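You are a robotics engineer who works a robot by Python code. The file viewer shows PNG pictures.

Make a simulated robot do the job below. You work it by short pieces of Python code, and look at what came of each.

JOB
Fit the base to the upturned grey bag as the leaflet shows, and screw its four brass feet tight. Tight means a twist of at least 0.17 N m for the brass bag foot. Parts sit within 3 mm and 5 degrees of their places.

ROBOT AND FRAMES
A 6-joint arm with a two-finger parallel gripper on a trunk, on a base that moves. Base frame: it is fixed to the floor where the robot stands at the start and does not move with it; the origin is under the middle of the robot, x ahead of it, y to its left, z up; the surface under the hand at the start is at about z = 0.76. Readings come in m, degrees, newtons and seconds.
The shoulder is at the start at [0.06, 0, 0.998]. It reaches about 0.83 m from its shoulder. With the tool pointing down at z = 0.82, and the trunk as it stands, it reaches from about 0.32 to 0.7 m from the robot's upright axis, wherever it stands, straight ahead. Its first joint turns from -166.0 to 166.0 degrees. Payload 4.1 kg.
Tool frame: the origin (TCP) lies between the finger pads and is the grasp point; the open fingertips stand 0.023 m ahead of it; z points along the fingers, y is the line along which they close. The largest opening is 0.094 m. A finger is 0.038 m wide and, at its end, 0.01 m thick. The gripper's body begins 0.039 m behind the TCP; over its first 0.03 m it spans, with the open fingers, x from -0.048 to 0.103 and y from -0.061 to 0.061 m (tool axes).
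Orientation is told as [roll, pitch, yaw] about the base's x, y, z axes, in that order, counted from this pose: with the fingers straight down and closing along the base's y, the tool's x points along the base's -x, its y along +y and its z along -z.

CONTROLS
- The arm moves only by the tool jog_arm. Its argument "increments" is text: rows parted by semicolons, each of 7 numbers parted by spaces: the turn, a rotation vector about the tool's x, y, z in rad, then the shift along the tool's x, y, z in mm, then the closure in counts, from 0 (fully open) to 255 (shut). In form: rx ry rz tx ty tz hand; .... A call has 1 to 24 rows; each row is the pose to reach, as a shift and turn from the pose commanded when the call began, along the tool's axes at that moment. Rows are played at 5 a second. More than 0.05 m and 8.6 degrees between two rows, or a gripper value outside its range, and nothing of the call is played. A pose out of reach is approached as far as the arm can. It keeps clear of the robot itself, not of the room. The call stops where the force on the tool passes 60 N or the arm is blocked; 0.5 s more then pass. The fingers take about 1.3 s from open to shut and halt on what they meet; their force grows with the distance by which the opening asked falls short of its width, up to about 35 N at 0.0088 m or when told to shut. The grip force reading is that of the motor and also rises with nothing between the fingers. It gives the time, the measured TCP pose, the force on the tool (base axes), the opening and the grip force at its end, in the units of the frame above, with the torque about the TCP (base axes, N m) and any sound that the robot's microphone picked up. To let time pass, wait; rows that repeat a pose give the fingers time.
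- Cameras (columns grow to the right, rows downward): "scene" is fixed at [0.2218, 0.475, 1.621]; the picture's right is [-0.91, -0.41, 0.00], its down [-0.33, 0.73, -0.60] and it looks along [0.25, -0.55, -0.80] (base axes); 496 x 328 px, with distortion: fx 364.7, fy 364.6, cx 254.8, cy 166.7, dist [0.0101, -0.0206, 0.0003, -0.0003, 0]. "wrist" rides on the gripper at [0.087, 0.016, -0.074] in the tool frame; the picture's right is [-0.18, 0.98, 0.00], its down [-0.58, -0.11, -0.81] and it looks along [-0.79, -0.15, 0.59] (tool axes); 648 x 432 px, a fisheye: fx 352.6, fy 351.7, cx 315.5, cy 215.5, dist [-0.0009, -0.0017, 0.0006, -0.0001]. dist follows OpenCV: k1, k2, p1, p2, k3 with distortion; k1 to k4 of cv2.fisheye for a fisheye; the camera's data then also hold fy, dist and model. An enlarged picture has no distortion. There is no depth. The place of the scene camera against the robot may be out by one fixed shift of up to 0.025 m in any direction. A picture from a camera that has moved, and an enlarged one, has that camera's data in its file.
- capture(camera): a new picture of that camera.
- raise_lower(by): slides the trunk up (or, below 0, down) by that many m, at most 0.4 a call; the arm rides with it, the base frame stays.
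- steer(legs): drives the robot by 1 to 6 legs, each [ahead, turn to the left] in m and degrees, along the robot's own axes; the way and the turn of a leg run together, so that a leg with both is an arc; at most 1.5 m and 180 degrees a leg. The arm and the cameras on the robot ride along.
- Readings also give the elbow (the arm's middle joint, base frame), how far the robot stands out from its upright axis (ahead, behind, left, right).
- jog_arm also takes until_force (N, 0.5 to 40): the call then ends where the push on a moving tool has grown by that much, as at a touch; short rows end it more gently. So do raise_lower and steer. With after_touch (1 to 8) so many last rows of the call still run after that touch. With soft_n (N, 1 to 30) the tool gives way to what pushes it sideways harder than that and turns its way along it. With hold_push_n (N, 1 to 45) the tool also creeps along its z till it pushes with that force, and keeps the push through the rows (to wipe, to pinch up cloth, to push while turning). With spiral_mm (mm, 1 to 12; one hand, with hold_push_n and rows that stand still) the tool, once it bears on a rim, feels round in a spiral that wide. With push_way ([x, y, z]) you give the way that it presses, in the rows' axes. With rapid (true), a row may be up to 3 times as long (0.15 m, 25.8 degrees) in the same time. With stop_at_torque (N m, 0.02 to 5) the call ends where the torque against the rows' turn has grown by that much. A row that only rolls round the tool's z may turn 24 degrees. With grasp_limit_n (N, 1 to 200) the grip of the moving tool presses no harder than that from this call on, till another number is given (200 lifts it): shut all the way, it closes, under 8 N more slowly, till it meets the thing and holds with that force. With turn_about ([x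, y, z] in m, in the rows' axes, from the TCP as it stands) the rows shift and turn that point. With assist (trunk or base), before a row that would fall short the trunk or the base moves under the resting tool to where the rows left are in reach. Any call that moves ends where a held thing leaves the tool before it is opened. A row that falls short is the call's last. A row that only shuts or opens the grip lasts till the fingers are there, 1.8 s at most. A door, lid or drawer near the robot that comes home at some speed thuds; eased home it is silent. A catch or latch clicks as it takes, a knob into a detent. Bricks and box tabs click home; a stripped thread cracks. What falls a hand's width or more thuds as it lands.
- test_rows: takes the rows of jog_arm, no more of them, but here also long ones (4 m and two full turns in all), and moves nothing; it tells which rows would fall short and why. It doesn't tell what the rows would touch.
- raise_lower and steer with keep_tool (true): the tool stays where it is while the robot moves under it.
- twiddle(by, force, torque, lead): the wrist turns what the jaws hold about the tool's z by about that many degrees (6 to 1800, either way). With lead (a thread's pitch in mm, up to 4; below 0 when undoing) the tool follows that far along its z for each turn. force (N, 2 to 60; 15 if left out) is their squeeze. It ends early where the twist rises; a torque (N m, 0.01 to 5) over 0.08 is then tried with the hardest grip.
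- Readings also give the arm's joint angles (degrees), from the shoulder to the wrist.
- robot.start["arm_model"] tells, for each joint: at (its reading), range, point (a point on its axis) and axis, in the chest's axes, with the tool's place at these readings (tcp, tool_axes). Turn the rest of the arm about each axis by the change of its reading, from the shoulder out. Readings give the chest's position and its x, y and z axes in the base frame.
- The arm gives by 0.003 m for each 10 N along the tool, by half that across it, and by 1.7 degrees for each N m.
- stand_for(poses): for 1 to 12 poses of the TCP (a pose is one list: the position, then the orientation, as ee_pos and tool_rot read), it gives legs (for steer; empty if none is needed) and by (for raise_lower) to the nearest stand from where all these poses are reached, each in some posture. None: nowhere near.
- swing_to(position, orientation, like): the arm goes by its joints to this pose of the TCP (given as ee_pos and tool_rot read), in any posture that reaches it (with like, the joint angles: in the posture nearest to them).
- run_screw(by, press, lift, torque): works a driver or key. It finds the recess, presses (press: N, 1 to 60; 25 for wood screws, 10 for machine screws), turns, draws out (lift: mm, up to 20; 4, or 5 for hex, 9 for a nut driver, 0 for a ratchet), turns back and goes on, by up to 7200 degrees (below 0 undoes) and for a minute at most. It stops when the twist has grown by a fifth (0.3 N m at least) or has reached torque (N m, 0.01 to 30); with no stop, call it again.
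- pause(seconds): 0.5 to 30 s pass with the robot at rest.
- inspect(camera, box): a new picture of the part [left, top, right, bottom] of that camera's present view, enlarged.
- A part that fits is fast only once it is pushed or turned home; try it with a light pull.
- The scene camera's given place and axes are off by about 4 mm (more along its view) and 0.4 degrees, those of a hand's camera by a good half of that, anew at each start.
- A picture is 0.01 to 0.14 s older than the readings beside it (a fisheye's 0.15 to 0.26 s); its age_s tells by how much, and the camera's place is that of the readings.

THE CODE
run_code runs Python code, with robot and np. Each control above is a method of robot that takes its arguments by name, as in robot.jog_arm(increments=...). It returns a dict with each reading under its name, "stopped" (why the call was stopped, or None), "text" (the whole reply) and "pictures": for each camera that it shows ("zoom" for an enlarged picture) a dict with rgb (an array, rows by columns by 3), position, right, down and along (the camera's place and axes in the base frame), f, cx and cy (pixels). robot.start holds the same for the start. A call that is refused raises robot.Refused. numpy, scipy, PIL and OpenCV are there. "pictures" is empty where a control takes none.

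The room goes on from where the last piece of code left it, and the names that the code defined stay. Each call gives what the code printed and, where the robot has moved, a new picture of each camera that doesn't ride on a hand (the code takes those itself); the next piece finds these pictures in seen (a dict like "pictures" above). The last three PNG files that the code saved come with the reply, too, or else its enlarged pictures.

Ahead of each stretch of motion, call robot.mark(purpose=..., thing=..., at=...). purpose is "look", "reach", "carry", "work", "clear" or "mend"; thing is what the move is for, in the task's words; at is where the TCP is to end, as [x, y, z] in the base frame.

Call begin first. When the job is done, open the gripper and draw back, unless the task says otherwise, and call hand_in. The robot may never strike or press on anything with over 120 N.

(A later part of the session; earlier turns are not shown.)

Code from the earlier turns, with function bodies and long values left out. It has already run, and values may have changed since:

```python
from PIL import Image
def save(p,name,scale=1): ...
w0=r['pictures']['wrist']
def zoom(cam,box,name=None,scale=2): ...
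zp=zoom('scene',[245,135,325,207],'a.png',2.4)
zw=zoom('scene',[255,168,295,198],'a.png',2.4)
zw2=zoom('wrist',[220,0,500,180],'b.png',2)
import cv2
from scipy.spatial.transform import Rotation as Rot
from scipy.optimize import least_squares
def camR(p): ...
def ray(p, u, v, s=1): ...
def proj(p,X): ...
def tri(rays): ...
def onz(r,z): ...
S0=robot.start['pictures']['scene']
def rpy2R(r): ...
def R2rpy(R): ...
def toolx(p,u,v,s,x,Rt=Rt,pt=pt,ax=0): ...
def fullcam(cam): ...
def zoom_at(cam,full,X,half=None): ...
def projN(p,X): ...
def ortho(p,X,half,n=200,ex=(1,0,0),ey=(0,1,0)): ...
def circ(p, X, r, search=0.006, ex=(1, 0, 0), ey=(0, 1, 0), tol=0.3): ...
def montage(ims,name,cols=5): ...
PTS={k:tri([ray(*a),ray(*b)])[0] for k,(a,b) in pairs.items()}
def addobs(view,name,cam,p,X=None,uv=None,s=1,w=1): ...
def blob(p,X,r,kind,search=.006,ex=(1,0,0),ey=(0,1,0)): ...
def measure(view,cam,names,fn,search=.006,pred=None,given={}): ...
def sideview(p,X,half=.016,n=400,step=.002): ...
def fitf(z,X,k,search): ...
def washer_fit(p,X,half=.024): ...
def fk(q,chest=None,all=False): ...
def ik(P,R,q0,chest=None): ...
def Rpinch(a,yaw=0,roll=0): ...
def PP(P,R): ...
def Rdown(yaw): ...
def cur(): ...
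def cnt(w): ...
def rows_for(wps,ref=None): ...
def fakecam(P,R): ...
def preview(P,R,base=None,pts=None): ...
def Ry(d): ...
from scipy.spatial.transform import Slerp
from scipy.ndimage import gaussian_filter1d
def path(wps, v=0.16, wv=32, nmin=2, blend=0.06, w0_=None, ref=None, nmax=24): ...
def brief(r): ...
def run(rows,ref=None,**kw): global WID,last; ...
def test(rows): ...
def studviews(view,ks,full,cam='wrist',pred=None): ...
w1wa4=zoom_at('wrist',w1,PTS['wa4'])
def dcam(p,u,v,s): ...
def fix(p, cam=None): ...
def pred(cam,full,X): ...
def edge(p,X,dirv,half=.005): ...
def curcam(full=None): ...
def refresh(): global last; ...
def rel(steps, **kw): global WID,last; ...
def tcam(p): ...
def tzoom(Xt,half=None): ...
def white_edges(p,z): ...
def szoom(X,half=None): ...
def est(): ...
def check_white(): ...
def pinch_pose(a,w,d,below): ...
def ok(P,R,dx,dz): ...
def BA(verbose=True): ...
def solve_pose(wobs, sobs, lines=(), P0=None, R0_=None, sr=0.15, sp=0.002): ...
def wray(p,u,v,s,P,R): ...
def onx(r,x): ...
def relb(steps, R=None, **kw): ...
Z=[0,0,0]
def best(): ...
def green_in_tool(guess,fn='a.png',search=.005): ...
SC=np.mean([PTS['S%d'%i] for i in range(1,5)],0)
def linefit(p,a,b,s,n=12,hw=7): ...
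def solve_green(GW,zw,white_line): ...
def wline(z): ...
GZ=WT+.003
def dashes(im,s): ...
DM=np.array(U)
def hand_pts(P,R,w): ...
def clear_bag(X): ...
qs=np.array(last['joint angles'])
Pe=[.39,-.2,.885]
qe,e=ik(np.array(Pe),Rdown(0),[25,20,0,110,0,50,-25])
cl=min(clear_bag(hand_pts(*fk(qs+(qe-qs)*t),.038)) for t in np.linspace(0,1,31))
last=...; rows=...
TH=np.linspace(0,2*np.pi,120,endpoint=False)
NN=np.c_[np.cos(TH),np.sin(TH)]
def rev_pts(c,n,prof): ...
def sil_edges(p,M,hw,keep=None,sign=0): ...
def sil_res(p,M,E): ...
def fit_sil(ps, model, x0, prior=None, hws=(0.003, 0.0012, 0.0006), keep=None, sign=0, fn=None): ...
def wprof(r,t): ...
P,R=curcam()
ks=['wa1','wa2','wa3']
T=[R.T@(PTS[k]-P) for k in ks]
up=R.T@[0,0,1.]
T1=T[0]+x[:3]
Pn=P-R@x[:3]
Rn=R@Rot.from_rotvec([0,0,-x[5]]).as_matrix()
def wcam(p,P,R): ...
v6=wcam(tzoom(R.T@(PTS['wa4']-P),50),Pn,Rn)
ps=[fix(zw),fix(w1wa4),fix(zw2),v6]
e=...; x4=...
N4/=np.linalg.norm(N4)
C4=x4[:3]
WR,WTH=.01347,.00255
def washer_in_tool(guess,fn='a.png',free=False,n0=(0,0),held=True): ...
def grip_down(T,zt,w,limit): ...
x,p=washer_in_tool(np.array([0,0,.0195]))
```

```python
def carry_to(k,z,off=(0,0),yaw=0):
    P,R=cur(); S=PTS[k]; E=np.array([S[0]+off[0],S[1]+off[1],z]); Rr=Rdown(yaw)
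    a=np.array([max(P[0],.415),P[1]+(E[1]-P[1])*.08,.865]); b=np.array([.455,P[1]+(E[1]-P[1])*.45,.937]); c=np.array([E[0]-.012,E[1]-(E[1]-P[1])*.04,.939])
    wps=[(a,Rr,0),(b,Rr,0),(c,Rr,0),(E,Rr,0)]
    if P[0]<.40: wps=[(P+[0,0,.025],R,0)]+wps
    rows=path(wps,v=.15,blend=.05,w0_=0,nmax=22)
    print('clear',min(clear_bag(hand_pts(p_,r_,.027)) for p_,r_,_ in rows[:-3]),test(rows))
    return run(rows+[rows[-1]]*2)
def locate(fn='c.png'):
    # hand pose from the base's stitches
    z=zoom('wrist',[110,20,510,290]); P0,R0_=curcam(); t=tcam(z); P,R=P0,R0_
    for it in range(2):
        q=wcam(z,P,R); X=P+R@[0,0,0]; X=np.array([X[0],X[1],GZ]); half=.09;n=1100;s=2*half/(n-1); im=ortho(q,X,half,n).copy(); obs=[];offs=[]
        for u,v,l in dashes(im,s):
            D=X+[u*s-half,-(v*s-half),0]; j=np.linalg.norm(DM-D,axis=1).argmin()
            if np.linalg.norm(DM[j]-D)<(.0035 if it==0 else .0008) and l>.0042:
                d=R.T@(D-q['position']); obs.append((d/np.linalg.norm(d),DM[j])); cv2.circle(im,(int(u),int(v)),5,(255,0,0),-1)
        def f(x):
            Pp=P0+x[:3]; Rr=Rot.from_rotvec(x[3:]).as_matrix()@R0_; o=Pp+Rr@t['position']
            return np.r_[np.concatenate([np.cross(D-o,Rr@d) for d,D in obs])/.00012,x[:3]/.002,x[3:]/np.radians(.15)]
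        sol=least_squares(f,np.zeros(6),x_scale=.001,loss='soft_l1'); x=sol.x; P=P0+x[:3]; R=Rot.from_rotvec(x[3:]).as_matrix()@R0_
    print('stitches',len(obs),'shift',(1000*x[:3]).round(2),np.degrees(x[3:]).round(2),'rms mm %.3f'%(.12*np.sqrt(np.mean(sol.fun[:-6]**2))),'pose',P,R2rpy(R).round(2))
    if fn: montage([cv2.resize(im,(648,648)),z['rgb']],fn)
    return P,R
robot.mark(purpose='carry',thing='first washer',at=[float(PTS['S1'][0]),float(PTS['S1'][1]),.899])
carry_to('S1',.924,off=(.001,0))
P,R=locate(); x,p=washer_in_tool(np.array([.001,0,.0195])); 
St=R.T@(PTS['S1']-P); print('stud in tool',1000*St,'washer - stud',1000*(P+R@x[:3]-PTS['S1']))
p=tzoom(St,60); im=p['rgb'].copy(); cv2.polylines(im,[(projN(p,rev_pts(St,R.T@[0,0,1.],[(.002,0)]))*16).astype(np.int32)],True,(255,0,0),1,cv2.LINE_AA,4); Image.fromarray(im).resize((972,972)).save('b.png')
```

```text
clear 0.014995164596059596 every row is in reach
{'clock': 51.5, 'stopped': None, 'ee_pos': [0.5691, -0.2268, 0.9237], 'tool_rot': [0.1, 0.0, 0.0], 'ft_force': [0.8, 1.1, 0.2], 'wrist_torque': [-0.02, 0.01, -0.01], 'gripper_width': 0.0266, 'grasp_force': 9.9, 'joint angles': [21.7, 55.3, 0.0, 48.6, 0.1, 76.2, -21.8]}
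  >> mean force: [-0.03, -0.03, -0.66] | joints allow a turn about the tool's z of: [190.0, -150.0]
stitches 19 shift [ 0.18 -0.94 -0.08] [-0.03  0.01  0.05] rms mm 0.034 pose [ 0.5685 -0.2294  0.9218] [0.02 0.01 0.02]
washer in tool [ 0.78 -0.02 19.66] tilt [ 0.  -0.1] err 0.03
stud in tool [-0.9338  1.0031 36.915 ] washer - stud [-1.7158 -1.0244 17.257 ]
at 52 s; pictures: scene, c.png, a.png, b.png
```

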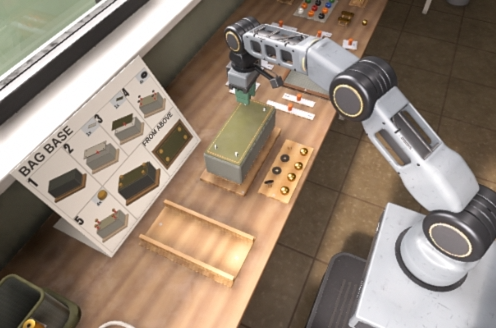

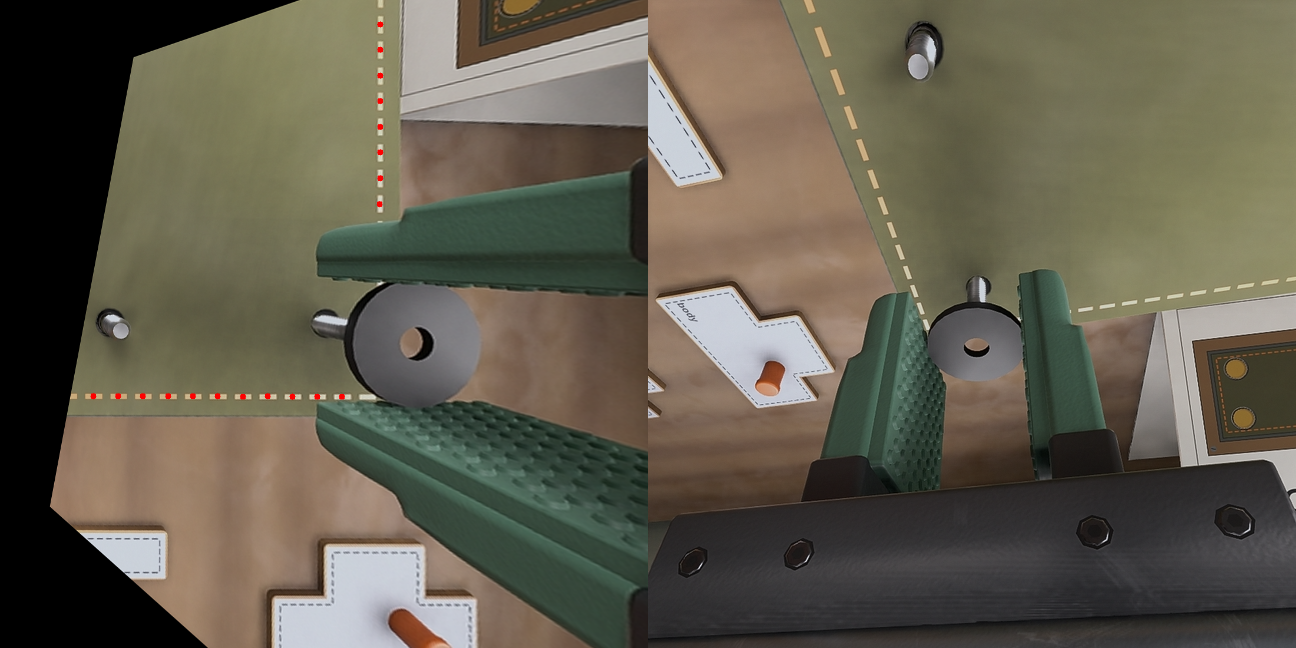

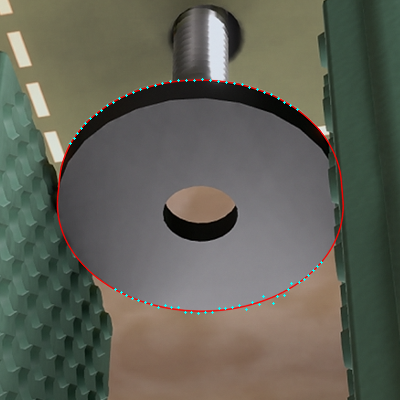

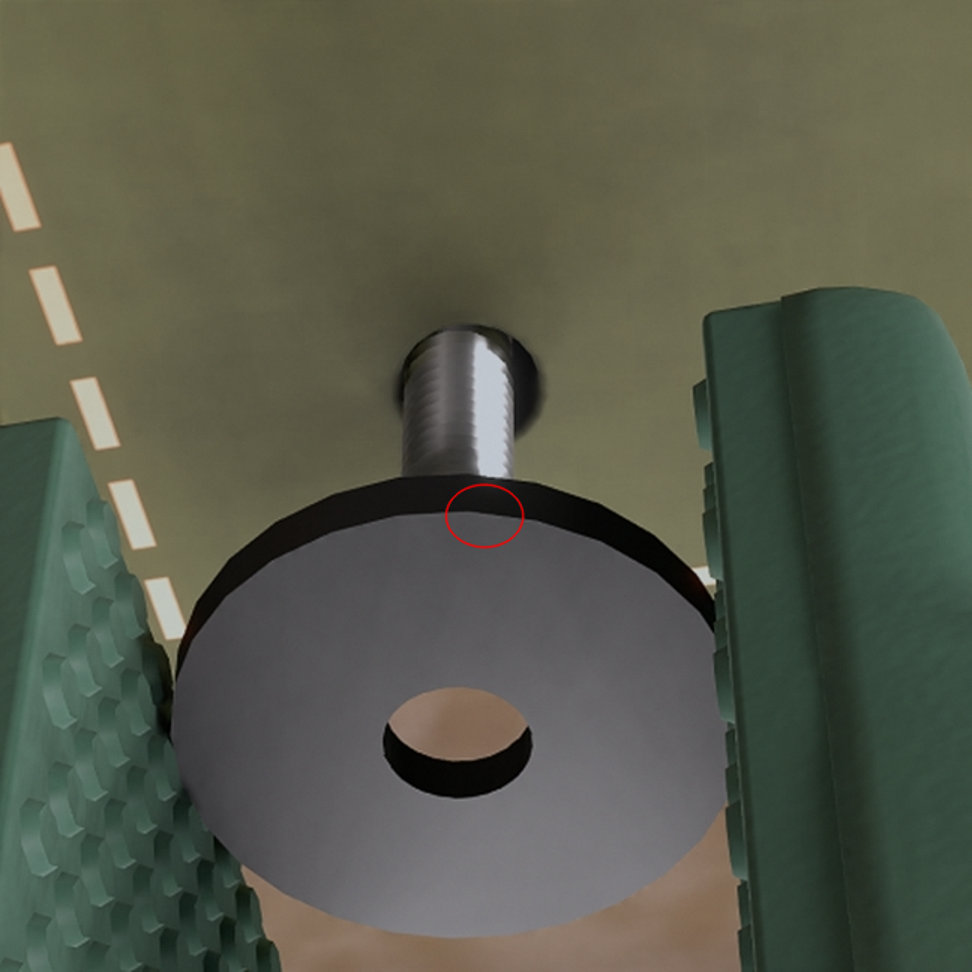

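```python
so=fix(S0)['position']; pS1=p
St2=R.T@(PTS['S2']-P); zS2=tcam(zoom('wrist',[220,0,330,70])); im=zS2['rgb'].copy()
cv2.polylines(im,[(projN(zS2,rev_pts(St2,R.T@[0,0,1.],[(.002,0)]))*16).astype(np.int32)],True,(255,0,0),1,cv2.LINE_AA,4); Image.fromarray(im).resize((972,972)).save('b.png')
def overlay(p,curves,scale=2):
    im=cv2.resize(p['rgb'],None,fx=scale,fy=scale,interpolation=cv2.INTER_CUBIC)
    for c in curves: cv2.polylines(im,[(((projN(p,c)+.5)*scale-.5)*16).astype(np.int32)],True,(255,0,0),1,cv2.LINE_AA,4)
    return im
ims=[]
for k in ['S2','S3','S4']:
    z=szoom(PTS[k],14); ims.append(overlay(z,[rev_pts(PTS[k],[0,0,1],[(.002,0)])],1))
z=szoom([.492,-.024,.872],20); ims.append(z['rgb']); zcorner=z
montage(ims,'a.png',2)
```

```text
at 52 s; pictures: b.png, a.png
```

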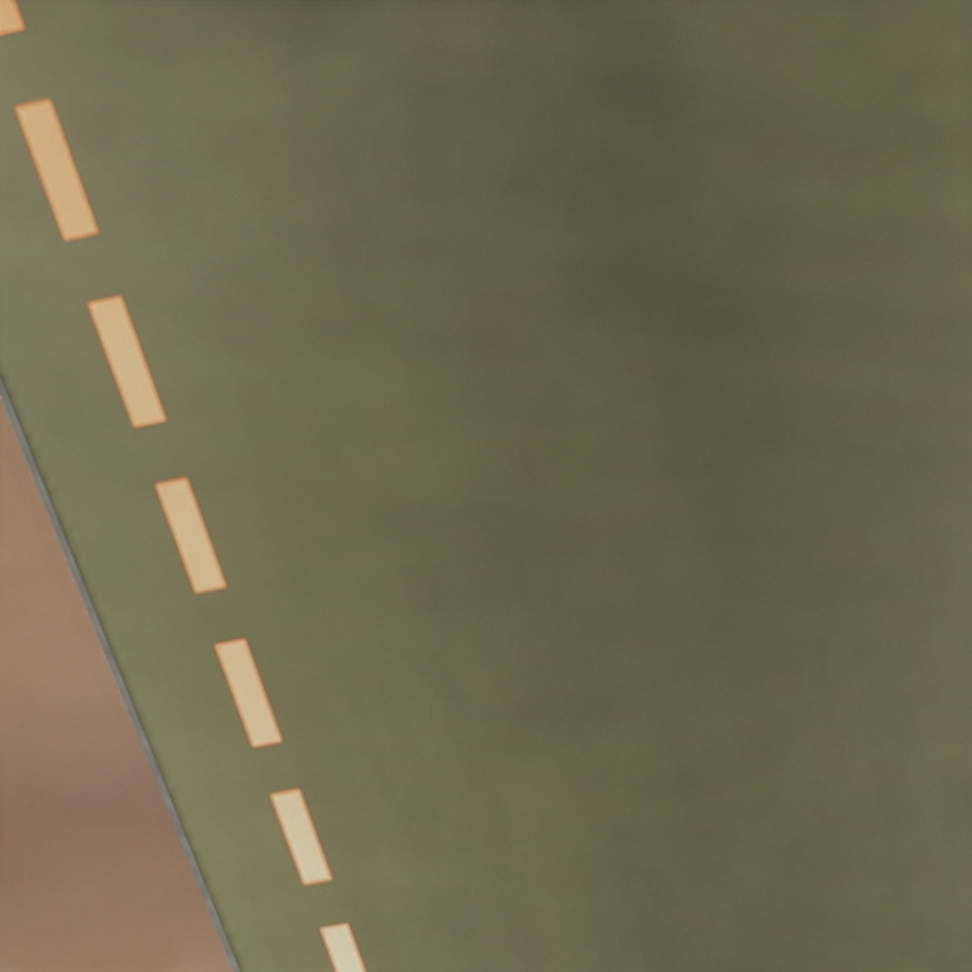

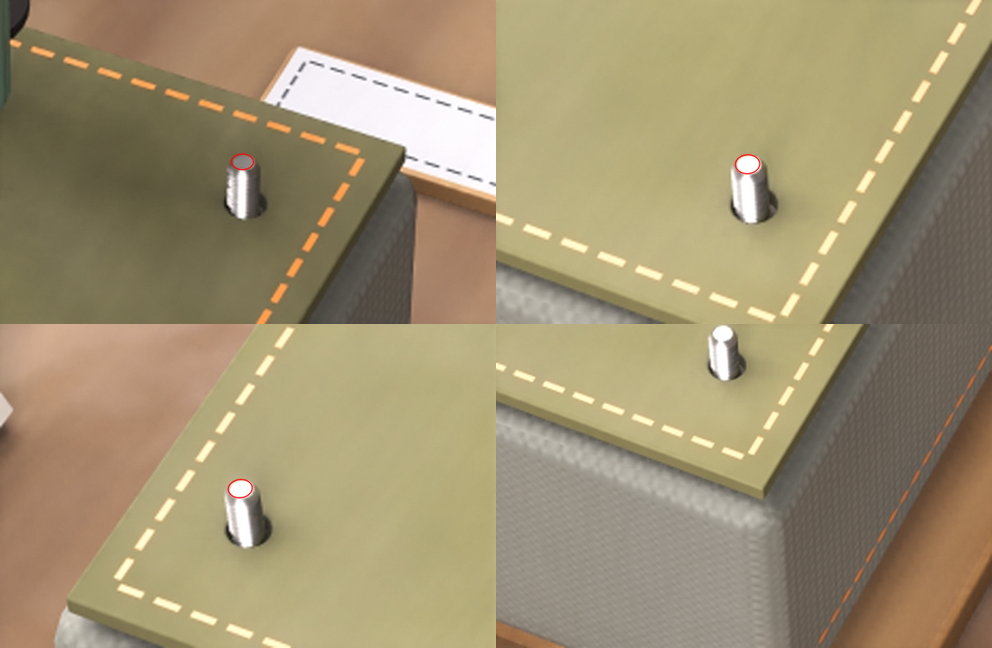

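```python
zS2=tcam(zoom('wrist',[110,20,510,290]))
DM0=DM.copy(); GZ0=GZ
Xc,r,e,vis=circ(zS2,St2,.002,.003,ex=R.T@[1,0,0.],ey=R.T@[0,1,0.],tol=.2); print(r); Image.fromarray(vis).resize((520,520)).save('a.png')
for dz in [0,.0005,.001,.0015]:
    GZ=GZ0+dz; DM=so+(DM0-so)*(so[2]-GZ)/(so[2]-GZ0); P_,R_=locate(None)
    o=P_+R_@zS2['position']; d=R_@(Xc-zS2['position']); print(dz,'S2 top off',1000*(onz((o,d),PTS['S2'][2])-PTS['S2']),'S1 top px',(projN(pS1,R_.T@(PTS['S1']-P_))+.5)*1.5,'S1 base front',(projN(pS1,R_.T@([PTS['S1'][0]-.003,PTS['S1'][1],GZ]-P_))+.5)*1.5)
```

```text
0.0019765465563029018
stitches 19 shift [ 0.17 -0.94 -0.08] [-0.03  0.    0.05] rms mm 0.032 pose [ 0.5685 -0.2294  0.9218] [0.03 0.01 0.02]
0 S2 top off [ 0.1344 -1.4638  0.    ] S1 top px [484.7058 516.4483] S1 base front [474.0328 345.3123]
stitches 19 shift [-0.01 -0.49  0.35] [-0.03  0.01  0.05] rms mm 0.029 pose [ 0.5683 -0.229   0.9222] [0.03 0.02 0.02]
0.0005 S2 top off [ 0.0489 -1.0839  0.    ] S1 top px [476.8202 515.3412] S1 base front [466.3661 350.4869]
stitches 19 shift [-0.18 -0.01  0.76] [-0.04  0.02  0.04] rms mm 0.030 pose [ 0.5681 -0.2285  0.9226] [0.01 0.02 0.01]
0.001 S2 top off [-0.0275 -0.6758  0.    ] S1 top px [468.7892 514.2509] S1 base front [458.5714 355.5972]
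stitches 19 shift [-0.36  0.46  1.18] [-0.05  0.01  0.03] rms mm 0.033 pose [ 0.5679 -0.228   0.9231] [0.01 0.02 0.  ]
0.0015 S2 top off [-0.1116 -0.2597  0.    ] S1 top px [460.7094 513.1776] S1 base front [450.6525 360.7108]
at 52 s; pictures: a.png
```

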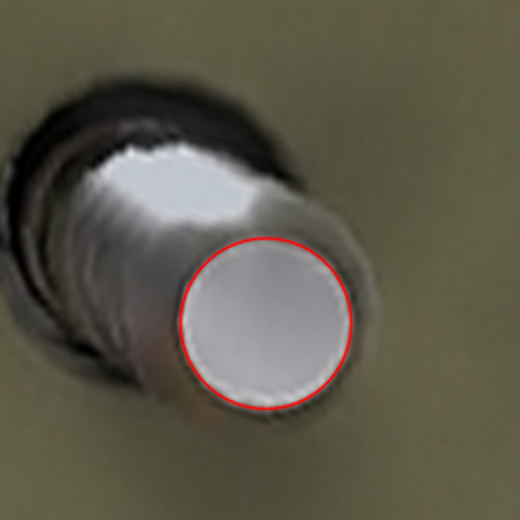

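```python
def map_dashes():
    D_=[]
    for cx in(.515,.565):
      for cy in(-.215,-.165,-.115,-.065):
        X=np.array([cx,cy,GZ]); z=szoom(X); half=.045;n=600;s=2*half/(n-1); im=ortho(z,X,half,n)
        for u,v,l in dashes(im,s):
            D=X+[u*s-half,-(v*s-half),0]; e=np.abs(D-SC)[:2]
            if l>.0042 and (abs(e[0]-.0458)<.0025 and e[1]<.112 or abs(e[1]-.111)<.003 and e[0]<.047): D_.append(D)
    D_=np.array(D_); U=[]
    for d in D_:
        if not any(np.linalg.norm(d-u)<.002 for u in U): U.append(np.median(D_[np.linalg.norm(D_-d,axis=1)<.002],0))
    return np.array(U)
GZ=GZ0; DM1=map_dashes(); print(len(DM1))
dd=np.array([np.r_[d[:2],1000*(d-DM0[np.linalg.norm(DM0-d,axis=1).argmin()])[:2]] for d in DM1]); print(dd[::5])
for dz in [0,.0005,.001]:
    GZ=GZ0+dz; DM=so+(DM1-so)*(so[2]-GZ)/(so[2]-GZ0); P_,R_=locate(None)
    o=P_+R_@zS2['position']; d=R_@(Xc-zS2['position']); print(dz,'S2 top off',1000*(onz((o,d),PTS['S2'][2])-PTS['S2']),'S1 top px',(projN(pS1,R_.T@(PTS['S1']-P_))+.5)*1.5)
```

```text
80
[[ 0.4943 -0.1745 -0.     -0.0148]
 [ 0.4942 -0.2101  0.0093 -0.0342]
 [ 0.5182 -0.2495  0.      0.    ]
 [ 0.539  -0.2496 -0.0035 -0.0083]
 [ 0.4943 -0.1389 -0.0001 -0.015 ]
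 [ 0.4945 -0.0747 -0.0177 -0.014 ]
 [ 0.4944 -0.1105 -0.0155 -0.024 ]
 [ 0.5187 -0.0283 -0.0264  0.0008]
 [ 0.5534 -0.0285 -0.0006  0.0027]
 [ 0.4944 -0.0604 -0.0318  0.0088]
 [ 0.5841 -0.1961  0.0101  0.0047]
 [ 0.5599 -0.2497 -0.0274 -0.0117]
 [ 0.5842 -0.1533  0.0002  0.0088]
 [ 0.5843 -0.0893 -0.0013 -0.0084]
 [ 0.5604 -0.0286  0.      0.    ]
 [ 0.5845 -0.0394  0.0016  0.0127]]
stitches 17 shift [ 0.19 -0.95 -0.1 ] [-0.02  0.    0.06] rms mm 0.031 pose [ 0.5685 -0.2294  0.9218] [0.04 0.01 0.03]
0 S2 top off [ 0.1447 -1.4815  0.    ] S1 top px [484.7677 516.4404]
stitches 17 shift [ 0.   -0.49  0.33] [-0.02  0.01  0.06] rms mm 0.032 pose [ 0.5683 -0.229   0.9222] [0.03 0.01 0.03]
0.0005 S2 top off [ 0.0561 -1.0885  0.    ] S1 top px [476.8053 515.3431]
stitches 17 shift [-0.18 -0.02  0.75] [-0.04  0.    0.05] rms mm 0.036 pose [ 0.5681 -0.2285  0.9226] [0.02 0.01 0.02]
0.001 S2 top off [-0.0265 -0.6789  0.    ] S1 top px [468.7795 514.2391]
at 52 s; pictures: 419_zoom.png, 421_zoom.png, 423_zoom.png
```

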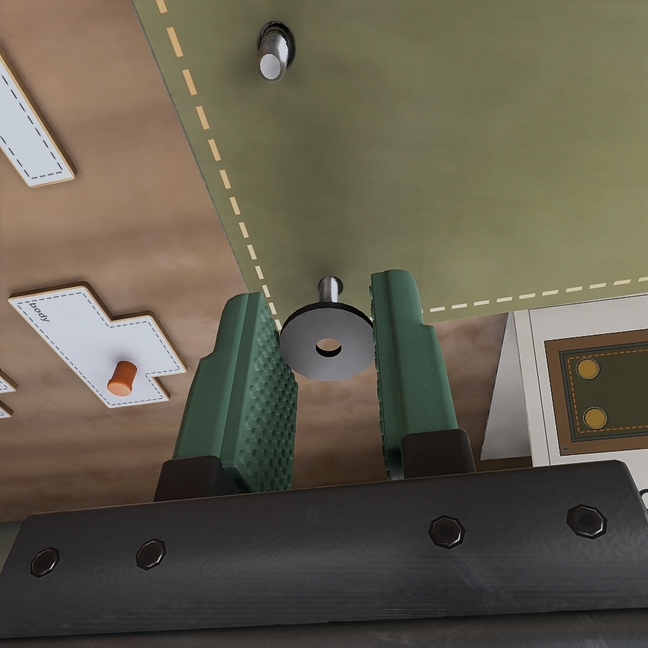

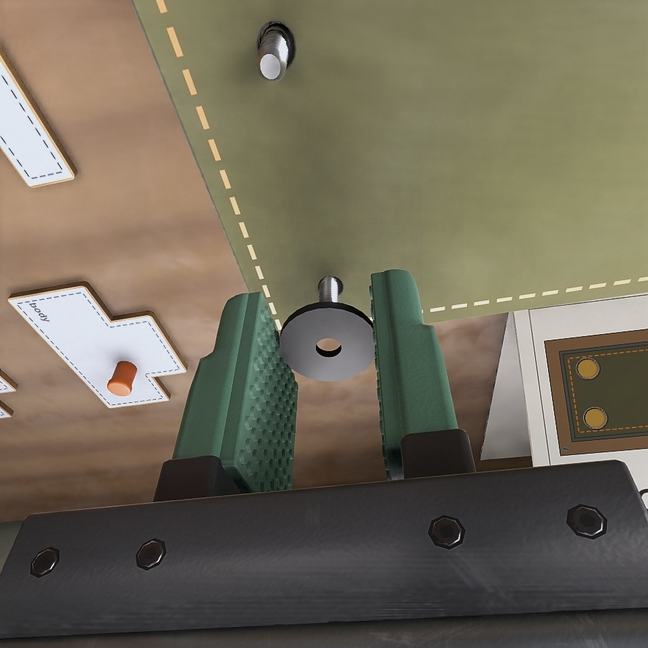

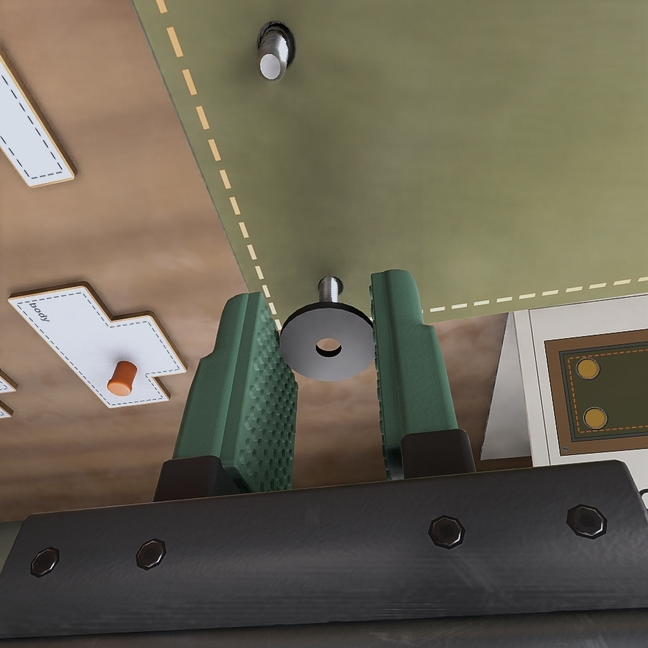

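```python
GZ=GZ0+.00175; DM=so+(DM0-so)*(so[2]-GZ)/(so[2]-GZ0)
WX=x[:3].copy()
def offset(k,T,fn='c.png'):
    P,R=locate(fn); e=1000*(P+R@T-PTS[k]); print('part - stud top',e.round(2)); return e,R
e,R=offset('S1',WX,None)
def approach(e,R,h):
    d=np.array([-e[0],-e[1],h-e[2]])
    return relb([(Z,d*[a,a,b],0) for a,b in [(.5,.3),(.9,.7),(1,.95),(1,1),(1,1)]],R)
approach(e,R,4.)
e,R=offset('S1',WX)
```

```text
stitches 19 shift [-0.46  0.68  1.39] [-0.04  0.    0.04] rms mm 0.033 pose [ 0.5678 -0.2278  0.9233] [0.01 0.01 0.01]
part - stud top [-2.36  0.59 18.73]
{'clock': 52.6, 'stopped': None, 'ee_pos': [0.5719, -0.2304, 0.9085], 'tool_rot': [0.1, 0.0, 0.0], 'ft_force': [0.8, -0.3, 0.6], 'wrist_torque': [0.01, -0.02, 0.0], 'gripper_width': 0.0266, 'grasp_force': 10.3, 'joint angles': [21.7, 57.1, 0.0, 47.9, 0.1, 75.1, -21.9]}
  >> joints allow a turn about the tool's z of: [190.0, -150.0]
stitches 17 shift [-1.56 -0.94  1.22] [-0.02 -0.02 -0.03] rms mm 0.058 pose [ 0.5711 -0.2294  0.9094] [0.04 0.   0.03]
part - stud top [ 0.96 -1.    4.82]
at 53 s; pictures: scene, c.png
```

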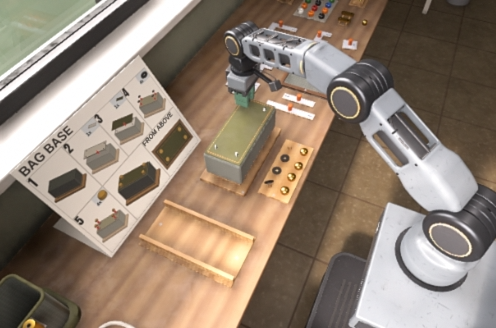

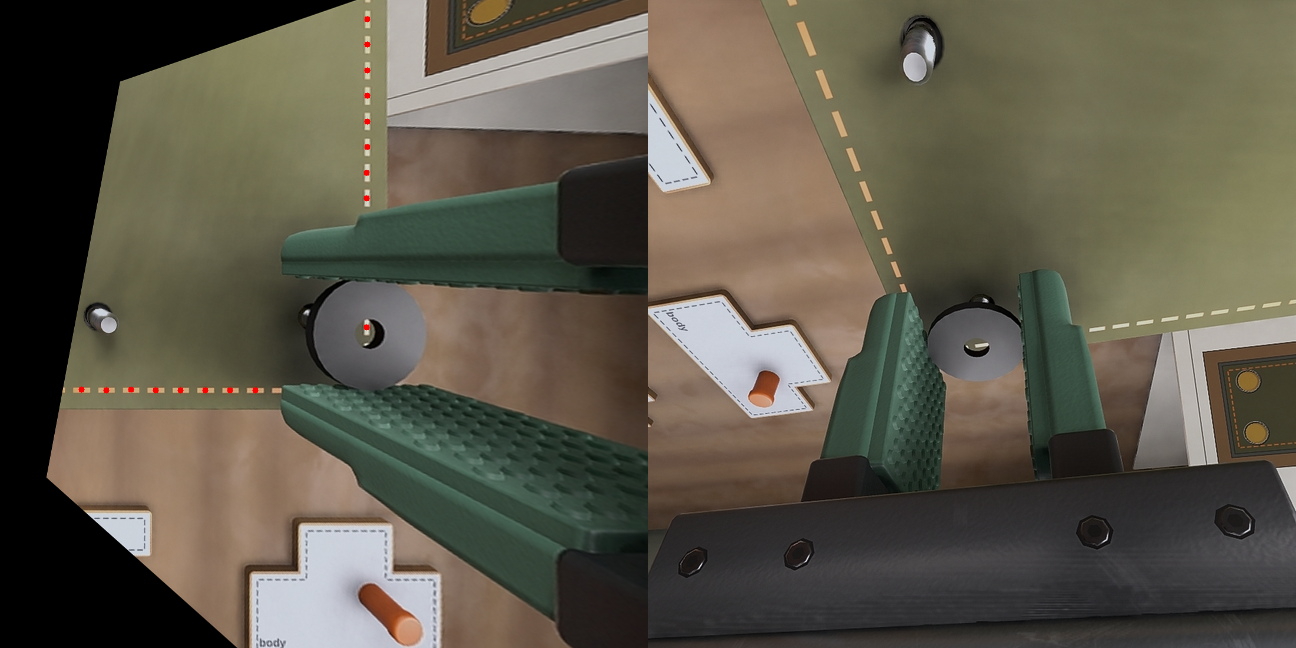

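```python
def lower_on(e,R,depth,g=.7,f=3):
    dx,dy=-g*e[0],-g*e[1]
    n=int(np.ceil(depth/1.8)); zs=np.linspace(0,depth,n+1); zs[0]=.3
    return relb([(Z,[dx,dy,-z],0) for z in zs]+[(Z,[dx,dy,-depth],0)],R,until_force=f)
lower_on(e,R,8.8)
x,p=washer_in_tool(WX); save(p,'b.png',1.3); e,R=offset('S1',x[:3],None)
```

```text
{'clock': 54.2, 'stopped': None, 'ee_pos': [0.5717, -0.229, 0.9011], 'tool_rot': [0.0, 0.0, 0.0], 'ft_force': [-0.2, 0.5, 0.4], 'wrist_torque': [0.01, -0.03, 0.01], 'gripper_width': 0.0266, 'grasp_force': 10.2, 'joint angles': [21.7, 57.3, 0.0, 48.7, 0.1, 74.0, -21.8]}
  >> joints allow a turn about the tool's z of: [190.0, -150.0]
washer in tool [10.89  2.57  8.78] tilt [-7.1  1.6] err 0.164
stitches 15 shift [-1.33  0.51  0.6 ] [ 0.   -0.02 -0.05] rms mm 0.032 pose [ 0.5709 -0.2288  0.901 ] [ 0.06 -0.02  0.03]
part - stud top [-9.37  2.17  7.33]
at 54 s; pictures: scene, a.png, b.png
```

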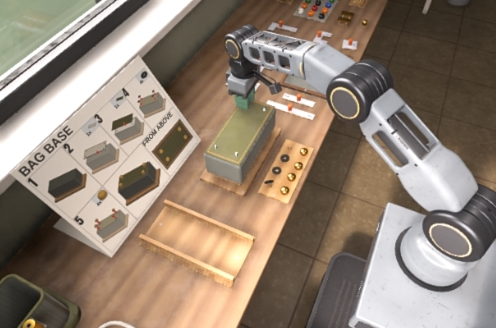

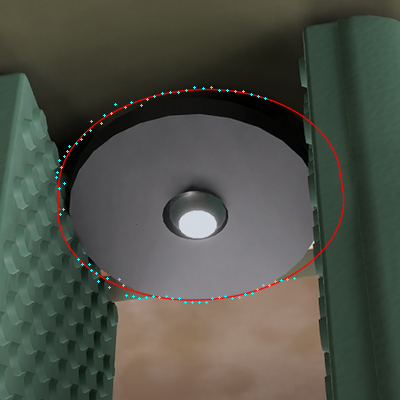

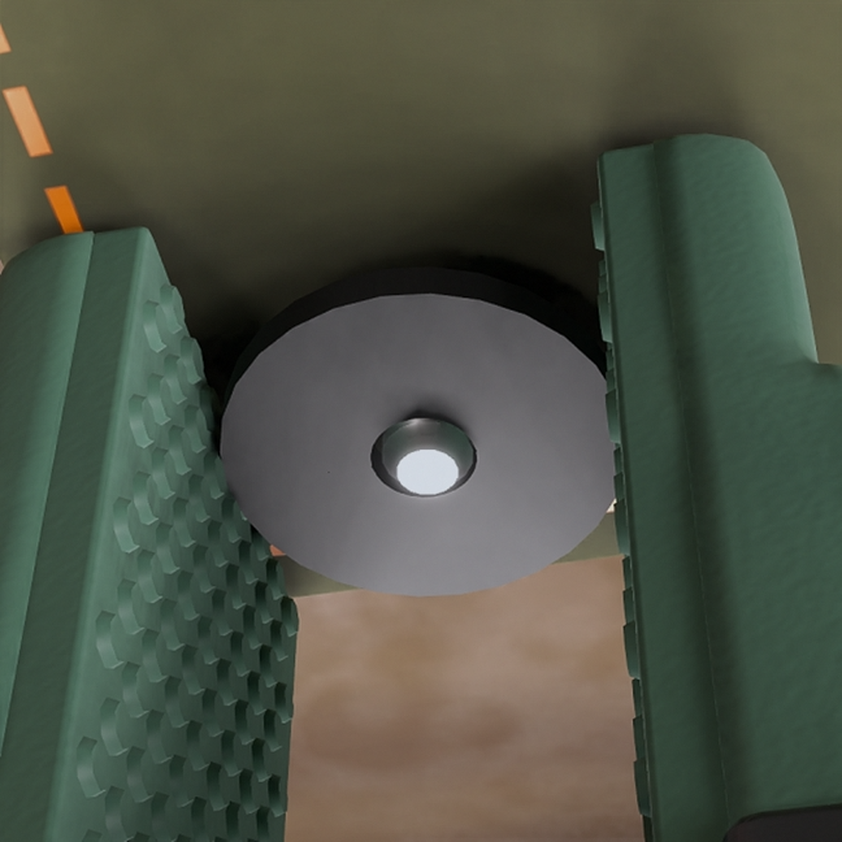

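```python
PL=P_=locate(None)
def leave_and_reach(ref,X,zt,w,yaw,prev,nxt,wrel=None,hover=0):
    P,R=ref; wrel=w if wrel is None else wrel; E=np.array([X[0],X[1],X[2]+zt+hover]); Rr=Rdown(yaw)
    robot.mark(purpose='clear',thing=prev,at=[float(P[0]),float(P[1]),float(P[2])])
    if wrel: rel([(Z,Z,wrel)])
    robot.mark(purpose='reach',thing=nxt,at=[float(X[0]),float(X[1]),float(X[2]+zt)])
    sl=Slerp([0,1],Rot.from_matrix([R,Rr])); dy=E[1]-P[1]
    wps=[([P[0],P[1],.938],R,w),([.452,P[1]+dy*.75,.937],sl(.8).as_matrix(),w),([E[0],E[1],.875],Rr,w),(E+[0,0,.012],Rr,w)]
    rows=path(wps,v=.15,blend=.05,ref=ref,nmax=20)+[(E+[0,0,h],Rr,w) for h in(.006,.002,0)]
    print('clear',[round(clear_bag(hand_pts(p_,r_,w)),3) for p_,r_,_ in rows],robot.test_rows(increments=rows_for(rows,ref))['text'])
    return run(rows,ref)
r=leave_and_reach(PL,PTS['wa2'],.0195,.038,0,'first washer','second washer')
est(); x,p=washer_in_tool(np.array([0,0,.0205]),held=False); save(p,'b.png',1.3)
s7=fix(zoom('scene',[190,90,290,180],'c.png',2))
```

```text
stitches 15 shift [-1.34  0.52  0.62] [-0.   -0.02 -0.05] rms mm 0.028 pose [ 0.5709 -0.2288  0.901 ] [ 0.05 -0.02  0.03]
{'clock': 55.0, 'stopped': None, 'ee_pos': [0.5717, -0.2291, 0.9009], 'tool_rot': [0.0, 0.0, 0.0], 'ft_force': [0.1, -0.2, -0.5], 'wrist_torque': [0.0, -0.04, -0.04], 'gripper_width': 0.0382, 'grasp_force': 0.0, 'joint angles': [21.7, 57.3, 0.0, 48.7, 0.1, 74.0, -21.8]}
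  >> mean force: [-0.07, -0.1, -0.09] | joints allow a turn about the tool's z of: [190.0, -150.0]
clear [np.float64(0.001), np.float64(0.019), np.float64(0.028), np.float64(0.029), np.float64(0.028), np.float64(0.028), np.float64(0.025), np.float64(0.027), np.float64(0.04), np.float64(0.027), np.float64(0.021), np.float64(0.021), np.float64(0.021), np.float64(0.021), np.float64(0.021), np.float64(0.021)] every row is in reach
{'clock': 58.6, 'stopped': None, 'ee_pos': [0.4175, -0.1633, 0.7969], 'tool_rot': [0.1, 0.0, 0.0], 'ft_force': [0.0, -0.1, 0.2], 'wrist_torque': [0.02, 0.01, -0.04], 'gripper_width': 0.0382, 'grasp_force': 0.0, 'joint angles': [21.2, 37.6, 0.0, 105.9, 0.1, 36.5, -21.4]}
  >> joints allow a turn about the tool's z of: [190.0, -150.0]
cam [ 0.4177 -0.1625  0.7957] [-0.   -0.08  0.06] fk [ 0.4181 -0.1623  0.7973] [ 0.06 -0.02  0.12] ee [ 0.4175 -0.1633  0.7969]
washer in tool [ 1.63 -0.89 18.52] tilt [0.3 0.4] err 0.034
at 59 s; pictures: scene, a.png, b.png, c.png
```

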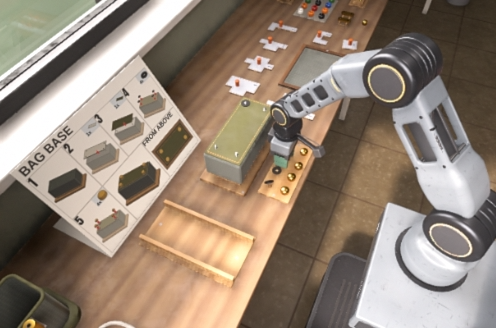

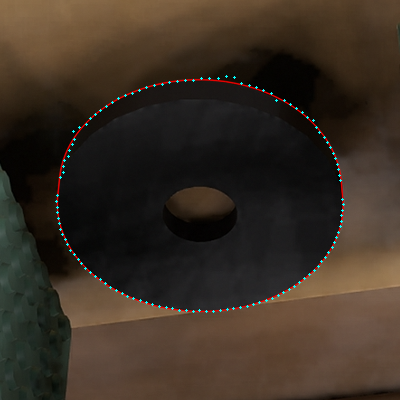

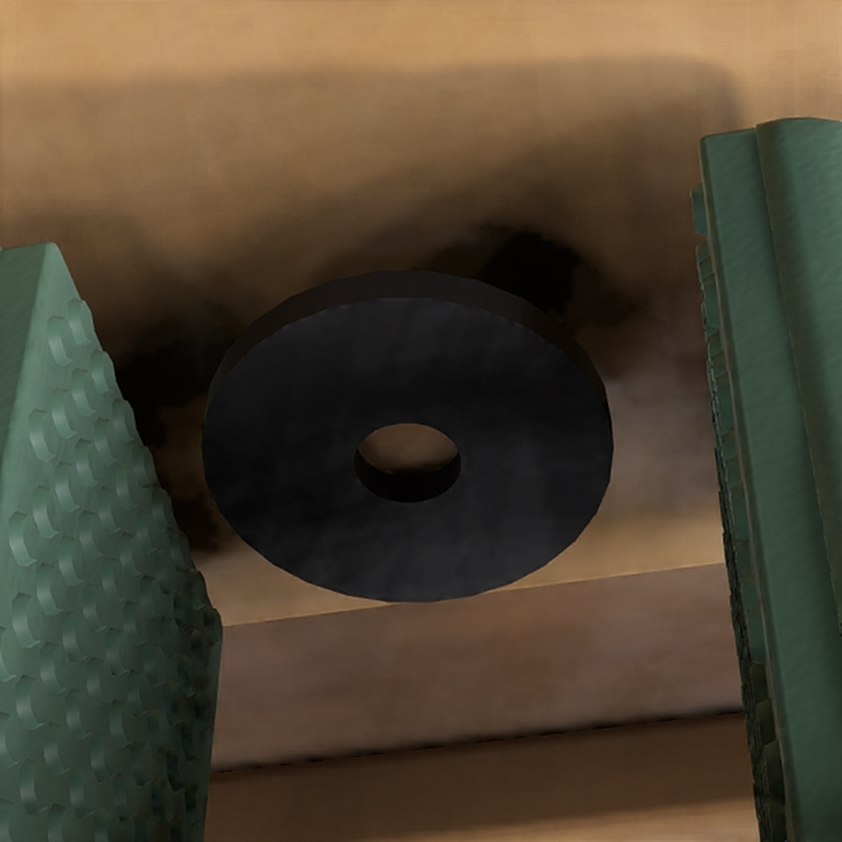

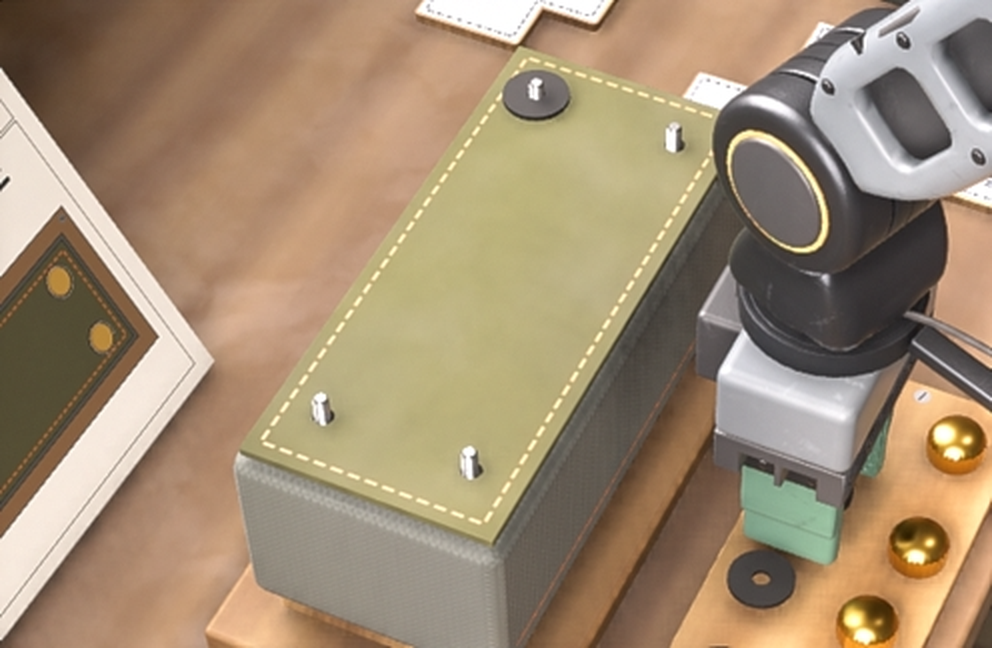

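```python
rel([(Z,[.8,-.6,-1.3],.036),(Z,[.8,-.6,-1.3],0)],grasp_limit_n=12)
save(fullcam('wrist'),'a.png',1.5)
P,R=curcam(); ze=zoom_at('wrist',tcam(w0),R.T@(np.array([.488,-.035,.872])-P),25); save(ze,'b.png',1.7); ze=wcam(ze,P,R)
```

```text
{'clock': 60.1, 'stopped': None, 'ee_pos': [0.4162, -0.1639, 0.7979], 'tool_rot': [0.0, -0.1, 0.0], 'ft_force': [0.1, -1.6, -0.6], 'wrist_torque': [0.03, -0.02, 0.0], 'gripper_width': 0.0261, 'grasp_force': 9.5, 'joint angles': [21.4, 37.3, 0.0, 106.2, 0.1, 36.4, -21.6]}
  >> joints allow a turn about the tool's z of: [190.0, -150.0]
at 60 s; pictures: scene, a.png, b.png
```

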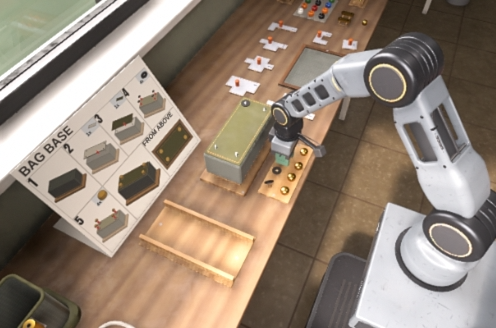

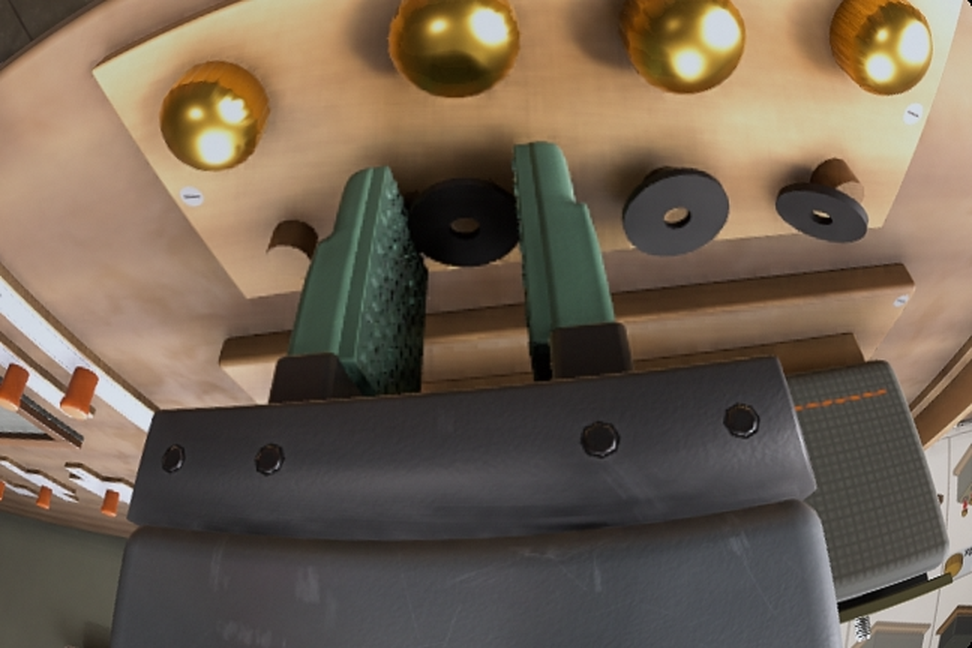

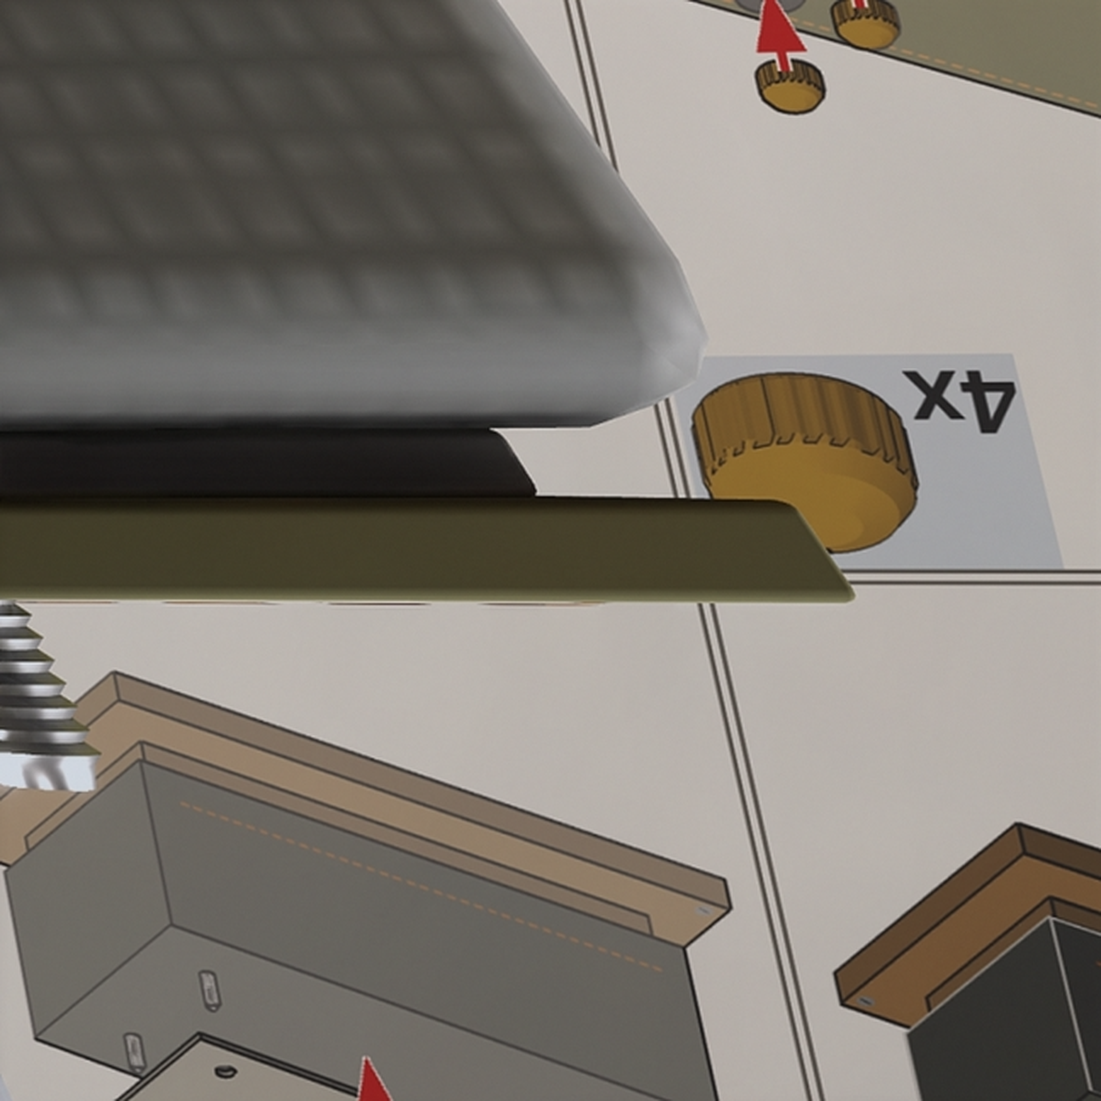

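```python
def locate_board(ks=('scr1','scr2','scrB')):
    P,R=curcam(); wobs=[]
    for k in ks:
        z=wcam(zoom_at('wrist',tcam(w0),R.T@(PTS[k]-P),30),P,R); Xc=blob(z,PTS[k],.0036,'scr',.005)[0]; d=R.T@(Xc-z['position']); wobs.append(((tcam(w0)['position'],d/np.linalg.norm(d)),PTS[k]))
    return solve_pose(wobs,[])
P9,R9=locate_board()
fw=wcam(fullcam('wrist'),P9,R9)
FZ=[wcam(zoom('wrist',[u-50,max(0,v-50),min(648,u+50),v+50]),P9,R9) for u,v in [(143,77),(303,25),(456,25),(588,28)]]
v9=wcam(tzoom(R9.T@(C4-P9),50),P9,R9)
F0=[onz(ray(fix(zp),u,v,2.4),.773) for u,v in [(799,181),(742,335),(665,453),(593,600)]]; print(F0)
robot.mark(purpose='carry',thing='second washer',at=[float(PTS['S2'][0]),float(PTS['S2'][1]),.900])
def carry_to(k,z,off=(0,0),yaw=0,ref=None):
    P,R=ref or best(); ref=(P,R); S=PTS[k]; E=np.array([S[0]+off[0],S[1]+off[1],z]); Rr=Rdown(yaw); dy=E[1]-P[1]
    sl=Slerp([0,1],Rot.from_matrix([R,Rr]))
    a=np.array([max(P[0],.40),P[1]+dy*.08,.865]); b=np.array([.455,P[1]+dy*.5,.937]); c=np.array([E[0]-.008,E[1]-dy*.03,.937])
    wps=[(a,sl(.1).as_matrix(),0),(b,sl(.65).as_matrix(),0),(c,Rr,0),(E+[0,0,.003],Rr,0)]
    if P[0]<.40: wps=[(P+[0,0,.025],R,0)]+wps
    rows=path(wps,v=.15,blend=.05,w0_=0,nmax=21,ref=ref)+[(E,Rr,0)]*3
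    print('clear',[float(round(clear_bag(hand_pts(p_,r_,.027)),3)) for p_,r_,_ in rows],robot.test_rows(increments=rows_for(rows,ref))['text'])
    return run(rows,ref)
carry_to('S2',.913,off=(.001,0),ref=(P9,R9))
x,p=washer_in_tool(np.array([.001,0,.0195])); WX=x[:3].copy(); e,R=offset('S2',WX)
```

```text
shift mm [-0.11 -0.37 -0.99] deg [ 0.05 -0.04 -0.02] cost 0.8
[array([ 0.3742, -0.2126,  0.773 ]), array([ 0.3699, -0.1569,  0.773 ]), array([ 0.3746, -0.1128,  0.773 ]), array([ 0.3748, -0.0629,  0.773 ])]
clear [0.02, 0.02, 0.022, 0.037, 0.027, 0.023, 0.028, 0.027, 0.015, 0.007, 0.004, 0.004, 0.004] every row is in reach
{'clock': 62.8, 'stopped': None, 'ee_pos': [0.5095, -0.2271, 0.9136], 'tool_rot': [-0.3, 0.0, 0.0], 'ft_force': [-0.4, 0.6, 0.7], 'wrist_torque': [-0.01, 0.0, 0.0], 'gripper_width': 0.0261, 'grasp_force': 10.3, 'joint angles': [23.9, 42.8, 0.0, 72.6, -0.3, 64.4, -23.9]}
  >> mean force: [-0.12, 0.14, -0.12] | joints allow a turn about the tool's z of: [190.0, -140.0]
washer in tool [-0.09 -0.1  19.74] tilt [ 0.8 -0. ] err 0.036
stitches 25 shift [-1.29 -1.25 -1.03] [-0.07 -0.06 -0.13] rms mm 0.036 pose [ 0.5092 -0.228   0.9129] [-0.32 -0.04  0.03]
part - stud top [-0.09 -0.07  8.29]
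at 63 s; pictures: scene, a.png, c.png
```

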